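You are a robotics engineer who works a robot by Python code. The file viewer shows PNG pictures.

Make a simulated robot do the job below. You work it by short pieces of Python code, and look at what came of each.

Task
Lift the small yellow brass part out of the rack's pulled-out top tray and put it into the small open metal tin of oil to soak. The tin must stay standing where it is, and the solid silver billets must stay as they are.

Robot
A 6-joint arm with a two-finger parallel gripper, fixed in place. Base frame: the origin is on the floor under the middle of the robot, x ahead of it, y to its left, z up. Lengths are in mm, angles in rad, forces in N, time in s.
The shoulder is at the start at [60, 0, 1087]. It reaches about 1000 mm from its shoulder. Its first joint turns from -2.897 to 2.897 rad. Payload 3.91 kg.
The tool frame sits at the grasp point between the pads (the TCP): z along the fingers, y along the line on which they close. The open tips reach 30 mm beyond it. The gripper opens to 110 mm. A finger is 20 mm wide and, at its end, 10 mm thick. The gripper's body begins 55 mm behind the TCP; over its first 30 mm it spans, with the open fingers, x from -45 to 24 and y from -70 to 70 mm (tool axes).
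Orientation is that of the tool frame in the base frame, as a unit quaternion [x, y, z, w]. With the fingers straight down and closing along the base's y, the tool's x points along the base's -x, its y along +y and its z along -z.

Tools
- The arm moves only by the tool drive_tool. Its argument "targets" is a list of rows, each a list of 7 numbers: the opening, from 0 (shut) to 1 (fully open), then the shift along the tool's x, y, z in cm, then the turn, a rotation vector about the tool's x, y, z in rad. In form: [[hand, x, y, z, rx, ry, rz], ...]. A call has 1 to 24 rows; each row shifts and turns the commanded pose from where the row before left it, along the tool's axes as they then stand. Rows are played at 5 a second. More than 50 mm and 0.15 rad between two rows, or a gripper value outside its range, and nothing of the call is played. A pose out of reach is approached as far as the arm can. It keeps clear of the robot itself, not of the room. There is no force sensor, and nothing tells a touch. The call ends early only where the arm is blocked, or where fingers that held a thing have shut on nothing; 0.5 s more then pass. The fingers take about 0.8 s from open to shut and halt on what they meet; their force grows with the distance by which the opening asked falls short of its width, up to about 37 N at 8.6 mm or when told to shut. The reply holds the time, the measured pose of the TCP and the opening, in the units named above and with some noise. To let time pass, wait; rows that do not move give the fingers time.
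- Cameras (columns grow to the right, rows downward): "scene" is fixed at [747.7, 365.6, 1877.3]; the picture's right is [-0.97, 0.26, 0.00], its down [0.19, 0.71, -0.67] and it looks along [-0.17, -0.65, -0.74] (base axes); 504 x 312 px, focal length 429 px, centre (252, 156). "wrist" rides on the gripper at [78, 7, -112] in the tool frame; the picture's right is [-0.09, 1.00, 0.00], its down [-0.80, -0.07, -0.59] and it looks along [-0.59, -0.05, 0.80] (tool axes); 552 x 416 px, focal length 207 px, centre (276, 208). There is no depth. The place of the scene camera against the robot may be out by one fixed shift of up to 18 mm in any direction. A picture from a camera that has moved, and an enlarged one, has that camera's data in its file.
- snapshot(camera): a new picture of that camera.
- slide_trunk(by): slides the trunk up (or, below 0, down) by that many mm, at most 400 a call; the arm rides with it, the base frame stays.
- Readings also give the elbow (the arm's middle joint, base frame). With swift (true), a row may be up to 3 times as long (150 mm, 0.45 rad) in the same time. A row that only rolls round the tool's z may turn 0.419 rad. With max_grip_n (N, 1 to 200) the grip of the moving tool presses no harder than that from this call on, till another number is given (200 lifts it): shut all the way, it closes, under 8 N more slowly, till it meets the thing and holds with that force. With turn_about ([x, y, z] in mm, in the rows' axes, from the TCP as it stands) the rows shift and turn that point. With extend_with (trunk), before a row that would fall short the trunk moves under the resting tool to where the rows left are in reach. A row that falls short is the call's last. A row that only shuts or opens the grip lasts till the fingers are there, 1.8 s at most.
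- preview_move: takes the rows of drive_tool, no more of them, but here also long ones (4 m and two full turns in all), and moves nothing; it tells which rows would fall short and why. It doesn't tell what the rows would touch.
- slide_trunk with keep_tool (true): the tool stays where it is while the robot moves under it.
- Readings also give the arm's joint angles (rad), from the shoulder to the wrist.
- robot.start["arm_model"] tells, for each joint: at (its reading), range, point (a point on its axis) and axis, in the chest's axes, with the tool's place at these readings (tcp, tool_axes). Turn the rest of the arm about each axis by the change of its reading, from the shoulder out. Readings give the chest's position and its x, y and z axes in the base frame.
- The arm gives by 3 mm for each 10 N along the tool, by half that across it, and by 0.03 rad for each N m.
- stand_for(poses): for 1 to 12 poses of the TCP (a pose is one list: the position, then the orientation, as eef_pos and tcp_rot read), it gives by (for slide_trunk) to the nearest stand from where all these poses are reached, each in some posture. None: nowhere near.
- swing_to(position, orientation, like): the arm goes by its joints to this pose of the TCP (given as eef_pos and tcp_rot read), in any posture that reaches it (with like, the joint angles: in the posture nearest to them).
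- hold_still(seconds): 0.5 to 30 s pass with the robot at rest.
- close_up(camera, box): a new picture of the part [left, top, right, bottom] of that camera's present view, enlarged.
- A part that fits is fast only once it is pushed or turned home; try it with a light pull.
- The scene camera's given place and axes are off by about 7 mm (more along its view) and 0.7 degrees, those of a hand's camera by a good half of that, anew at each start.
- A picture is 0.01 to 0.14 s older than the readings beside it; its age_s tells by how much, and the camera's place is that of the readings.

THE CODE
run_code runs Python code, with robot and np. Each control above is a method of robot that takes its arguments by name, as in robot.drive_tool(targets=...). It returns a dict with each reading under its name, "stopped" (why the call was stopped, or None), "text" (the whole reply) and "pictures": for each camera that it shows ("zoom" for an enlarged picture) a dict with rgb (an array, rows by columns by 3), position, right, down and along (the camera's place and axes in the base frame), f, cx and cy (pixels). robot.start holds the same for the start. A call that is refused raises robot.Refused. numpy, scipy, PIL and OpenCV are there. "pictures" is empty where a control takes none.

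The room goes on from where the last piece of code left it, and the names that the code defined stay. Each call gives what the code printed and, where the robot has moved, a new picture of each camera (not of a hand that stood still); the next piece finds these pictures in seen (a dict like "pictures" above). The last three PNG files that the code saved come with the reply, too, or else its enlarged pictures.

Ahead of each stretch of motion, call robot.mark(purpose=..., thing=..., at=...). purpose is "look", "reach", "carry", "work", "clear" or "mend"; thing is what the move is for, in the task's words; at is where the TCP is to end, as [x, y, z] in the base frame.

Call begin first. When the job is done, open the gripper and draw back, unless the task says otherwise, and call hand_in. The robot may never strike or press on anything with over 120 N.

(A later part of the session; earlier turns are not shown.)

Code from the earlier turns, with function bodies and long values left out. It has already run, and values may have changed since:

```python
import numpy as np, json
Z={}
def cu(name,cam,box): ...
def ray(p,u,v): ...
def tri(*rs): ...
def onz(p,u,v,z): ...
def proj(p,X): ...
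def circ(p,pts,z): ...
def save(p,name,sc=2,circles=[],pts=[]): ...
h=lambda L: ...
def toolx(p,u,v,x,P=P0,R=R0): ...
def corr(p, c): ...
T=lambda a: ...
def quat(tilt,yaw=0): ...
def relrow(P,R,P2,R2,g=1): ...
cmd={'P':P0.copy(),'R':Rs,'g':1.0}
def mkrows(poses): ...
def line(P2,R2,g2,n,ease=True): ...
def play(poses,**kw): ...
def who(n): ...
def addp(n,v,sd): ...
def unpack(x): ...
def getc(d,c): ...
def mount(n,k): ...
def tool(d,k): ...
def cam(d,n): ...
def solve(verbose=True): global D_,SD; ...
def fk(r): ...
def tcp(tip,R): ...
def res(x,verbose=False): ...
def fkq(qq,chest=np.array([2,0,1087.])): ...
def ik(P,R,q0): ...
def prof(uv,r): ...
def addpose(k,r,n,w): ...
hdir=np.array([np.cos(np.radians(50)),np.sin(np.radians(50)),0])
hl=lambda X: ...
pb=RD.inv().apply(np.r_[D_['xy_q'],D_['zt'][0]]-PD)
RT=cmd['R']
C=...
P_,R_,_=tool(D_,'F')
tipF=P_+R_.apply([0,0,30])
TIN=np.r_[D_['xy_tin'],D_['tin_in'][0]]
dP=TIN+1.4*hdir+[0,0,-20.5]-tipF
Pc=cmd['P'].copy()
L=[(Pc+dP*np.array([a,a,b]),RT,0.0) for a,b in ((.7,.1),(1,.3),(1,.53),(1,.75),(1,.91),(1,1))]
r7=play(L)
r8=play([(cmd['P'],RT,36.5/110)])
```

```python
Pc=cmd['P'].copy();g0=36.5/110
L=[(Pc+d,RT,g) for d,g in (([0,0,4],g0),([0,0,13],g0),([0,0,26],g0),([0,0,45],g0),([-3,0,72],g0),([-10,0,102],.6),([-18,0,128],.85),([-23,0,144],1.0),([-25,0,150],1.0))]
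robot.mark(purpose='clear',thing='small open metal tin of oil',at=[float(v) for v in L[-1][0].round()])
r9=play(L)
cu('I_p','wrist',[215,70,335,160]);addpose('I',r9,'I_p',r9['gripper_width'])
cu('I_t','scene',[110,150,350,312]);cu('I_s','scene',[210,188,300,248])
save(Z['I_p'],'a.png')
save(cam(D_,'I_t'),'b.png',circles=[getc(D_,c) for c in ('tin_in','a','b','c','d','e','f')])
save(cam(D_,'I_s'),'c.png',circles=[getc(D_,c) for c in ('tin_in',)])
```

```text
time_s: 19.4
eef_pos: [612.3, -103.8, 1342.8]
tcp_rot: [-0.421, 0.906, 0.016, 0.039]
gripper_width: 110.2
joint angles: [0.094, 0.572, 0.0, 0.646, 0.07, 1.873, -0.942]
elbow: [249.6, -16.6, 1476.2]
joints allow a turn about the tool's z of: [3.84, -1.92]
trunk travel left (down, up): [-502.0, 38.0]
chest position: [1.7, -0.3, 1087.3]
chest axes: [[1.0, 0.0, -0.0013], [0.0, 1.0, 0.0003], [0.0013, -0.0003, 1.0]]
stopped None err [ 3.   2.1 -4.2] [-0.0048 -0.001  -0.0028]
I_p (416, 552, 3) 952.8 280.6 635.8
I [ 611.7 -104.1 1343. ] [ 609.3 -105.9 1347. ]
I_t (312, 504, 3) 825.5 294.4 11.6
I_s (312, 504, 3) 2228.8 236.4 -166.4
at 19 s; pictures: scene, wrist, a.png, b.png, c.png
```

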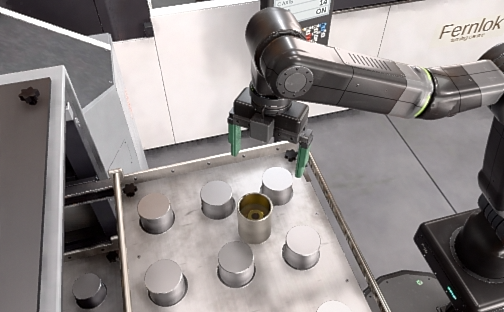

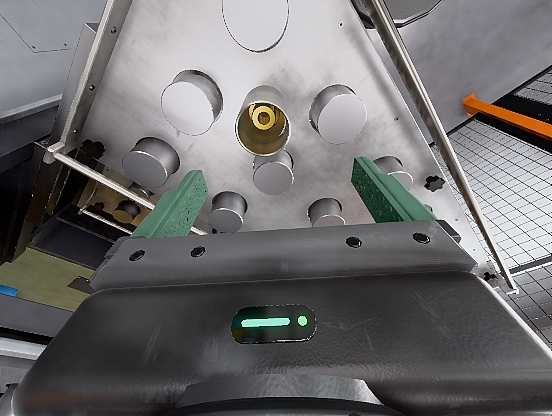

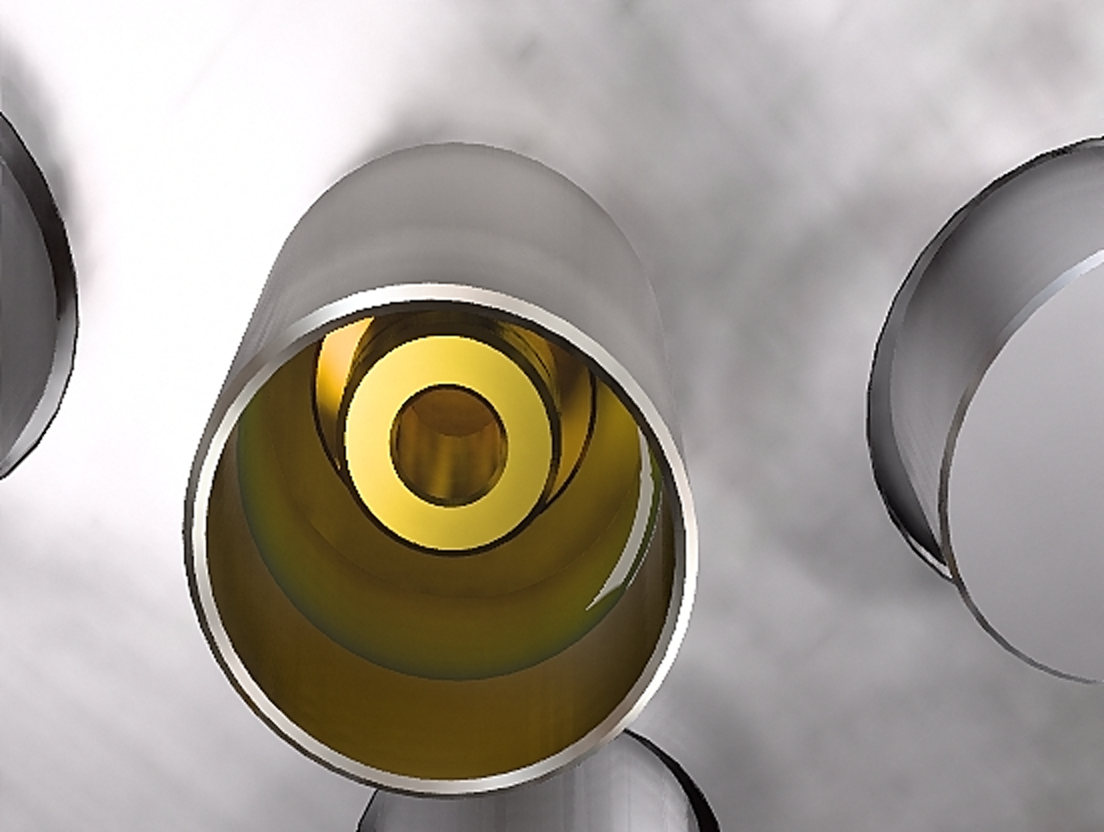

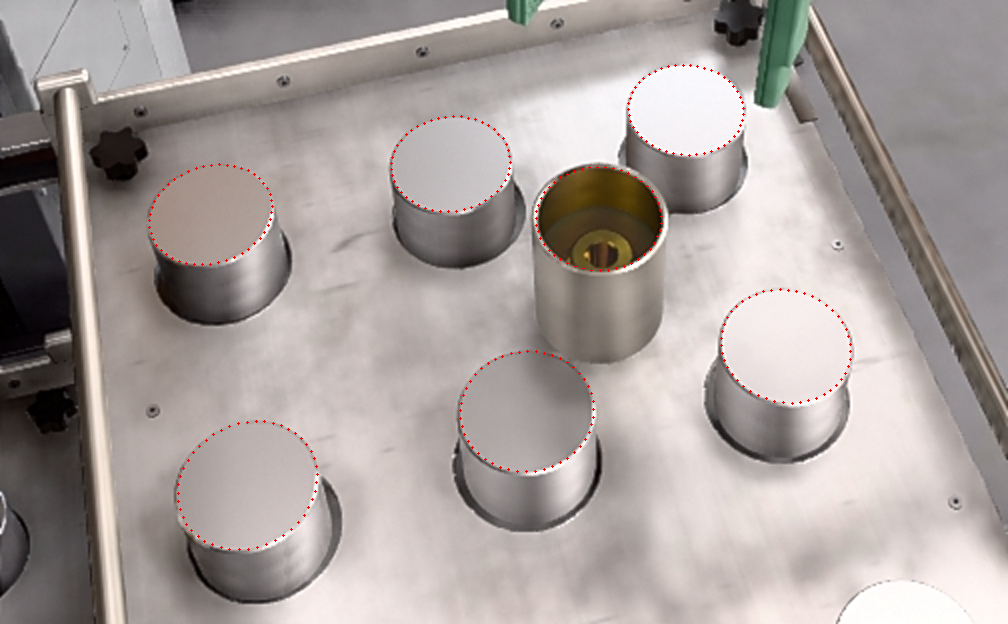

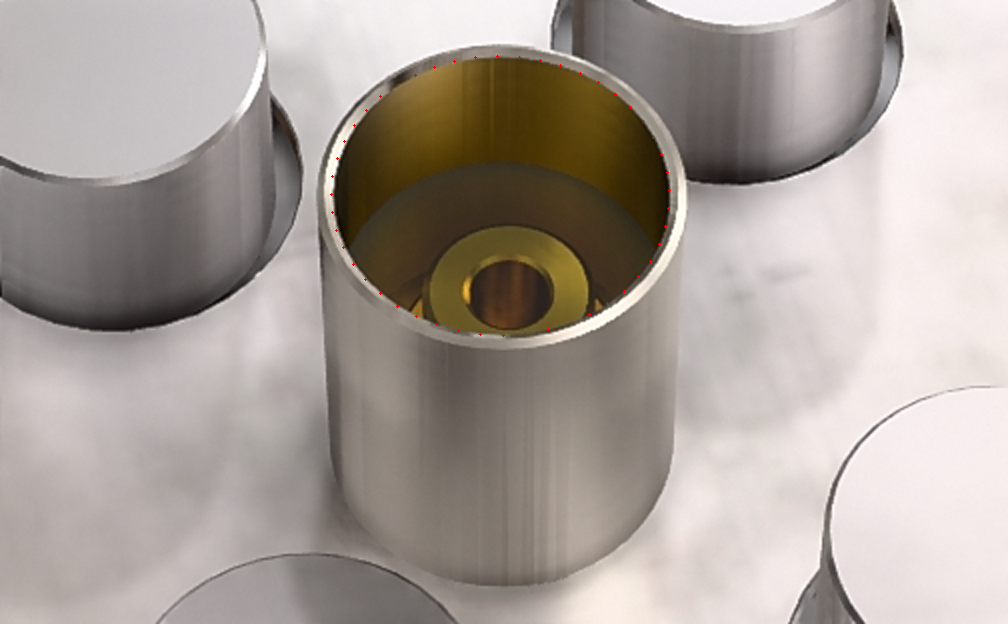

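Request:
hand_in()

```text
Handed in.
```

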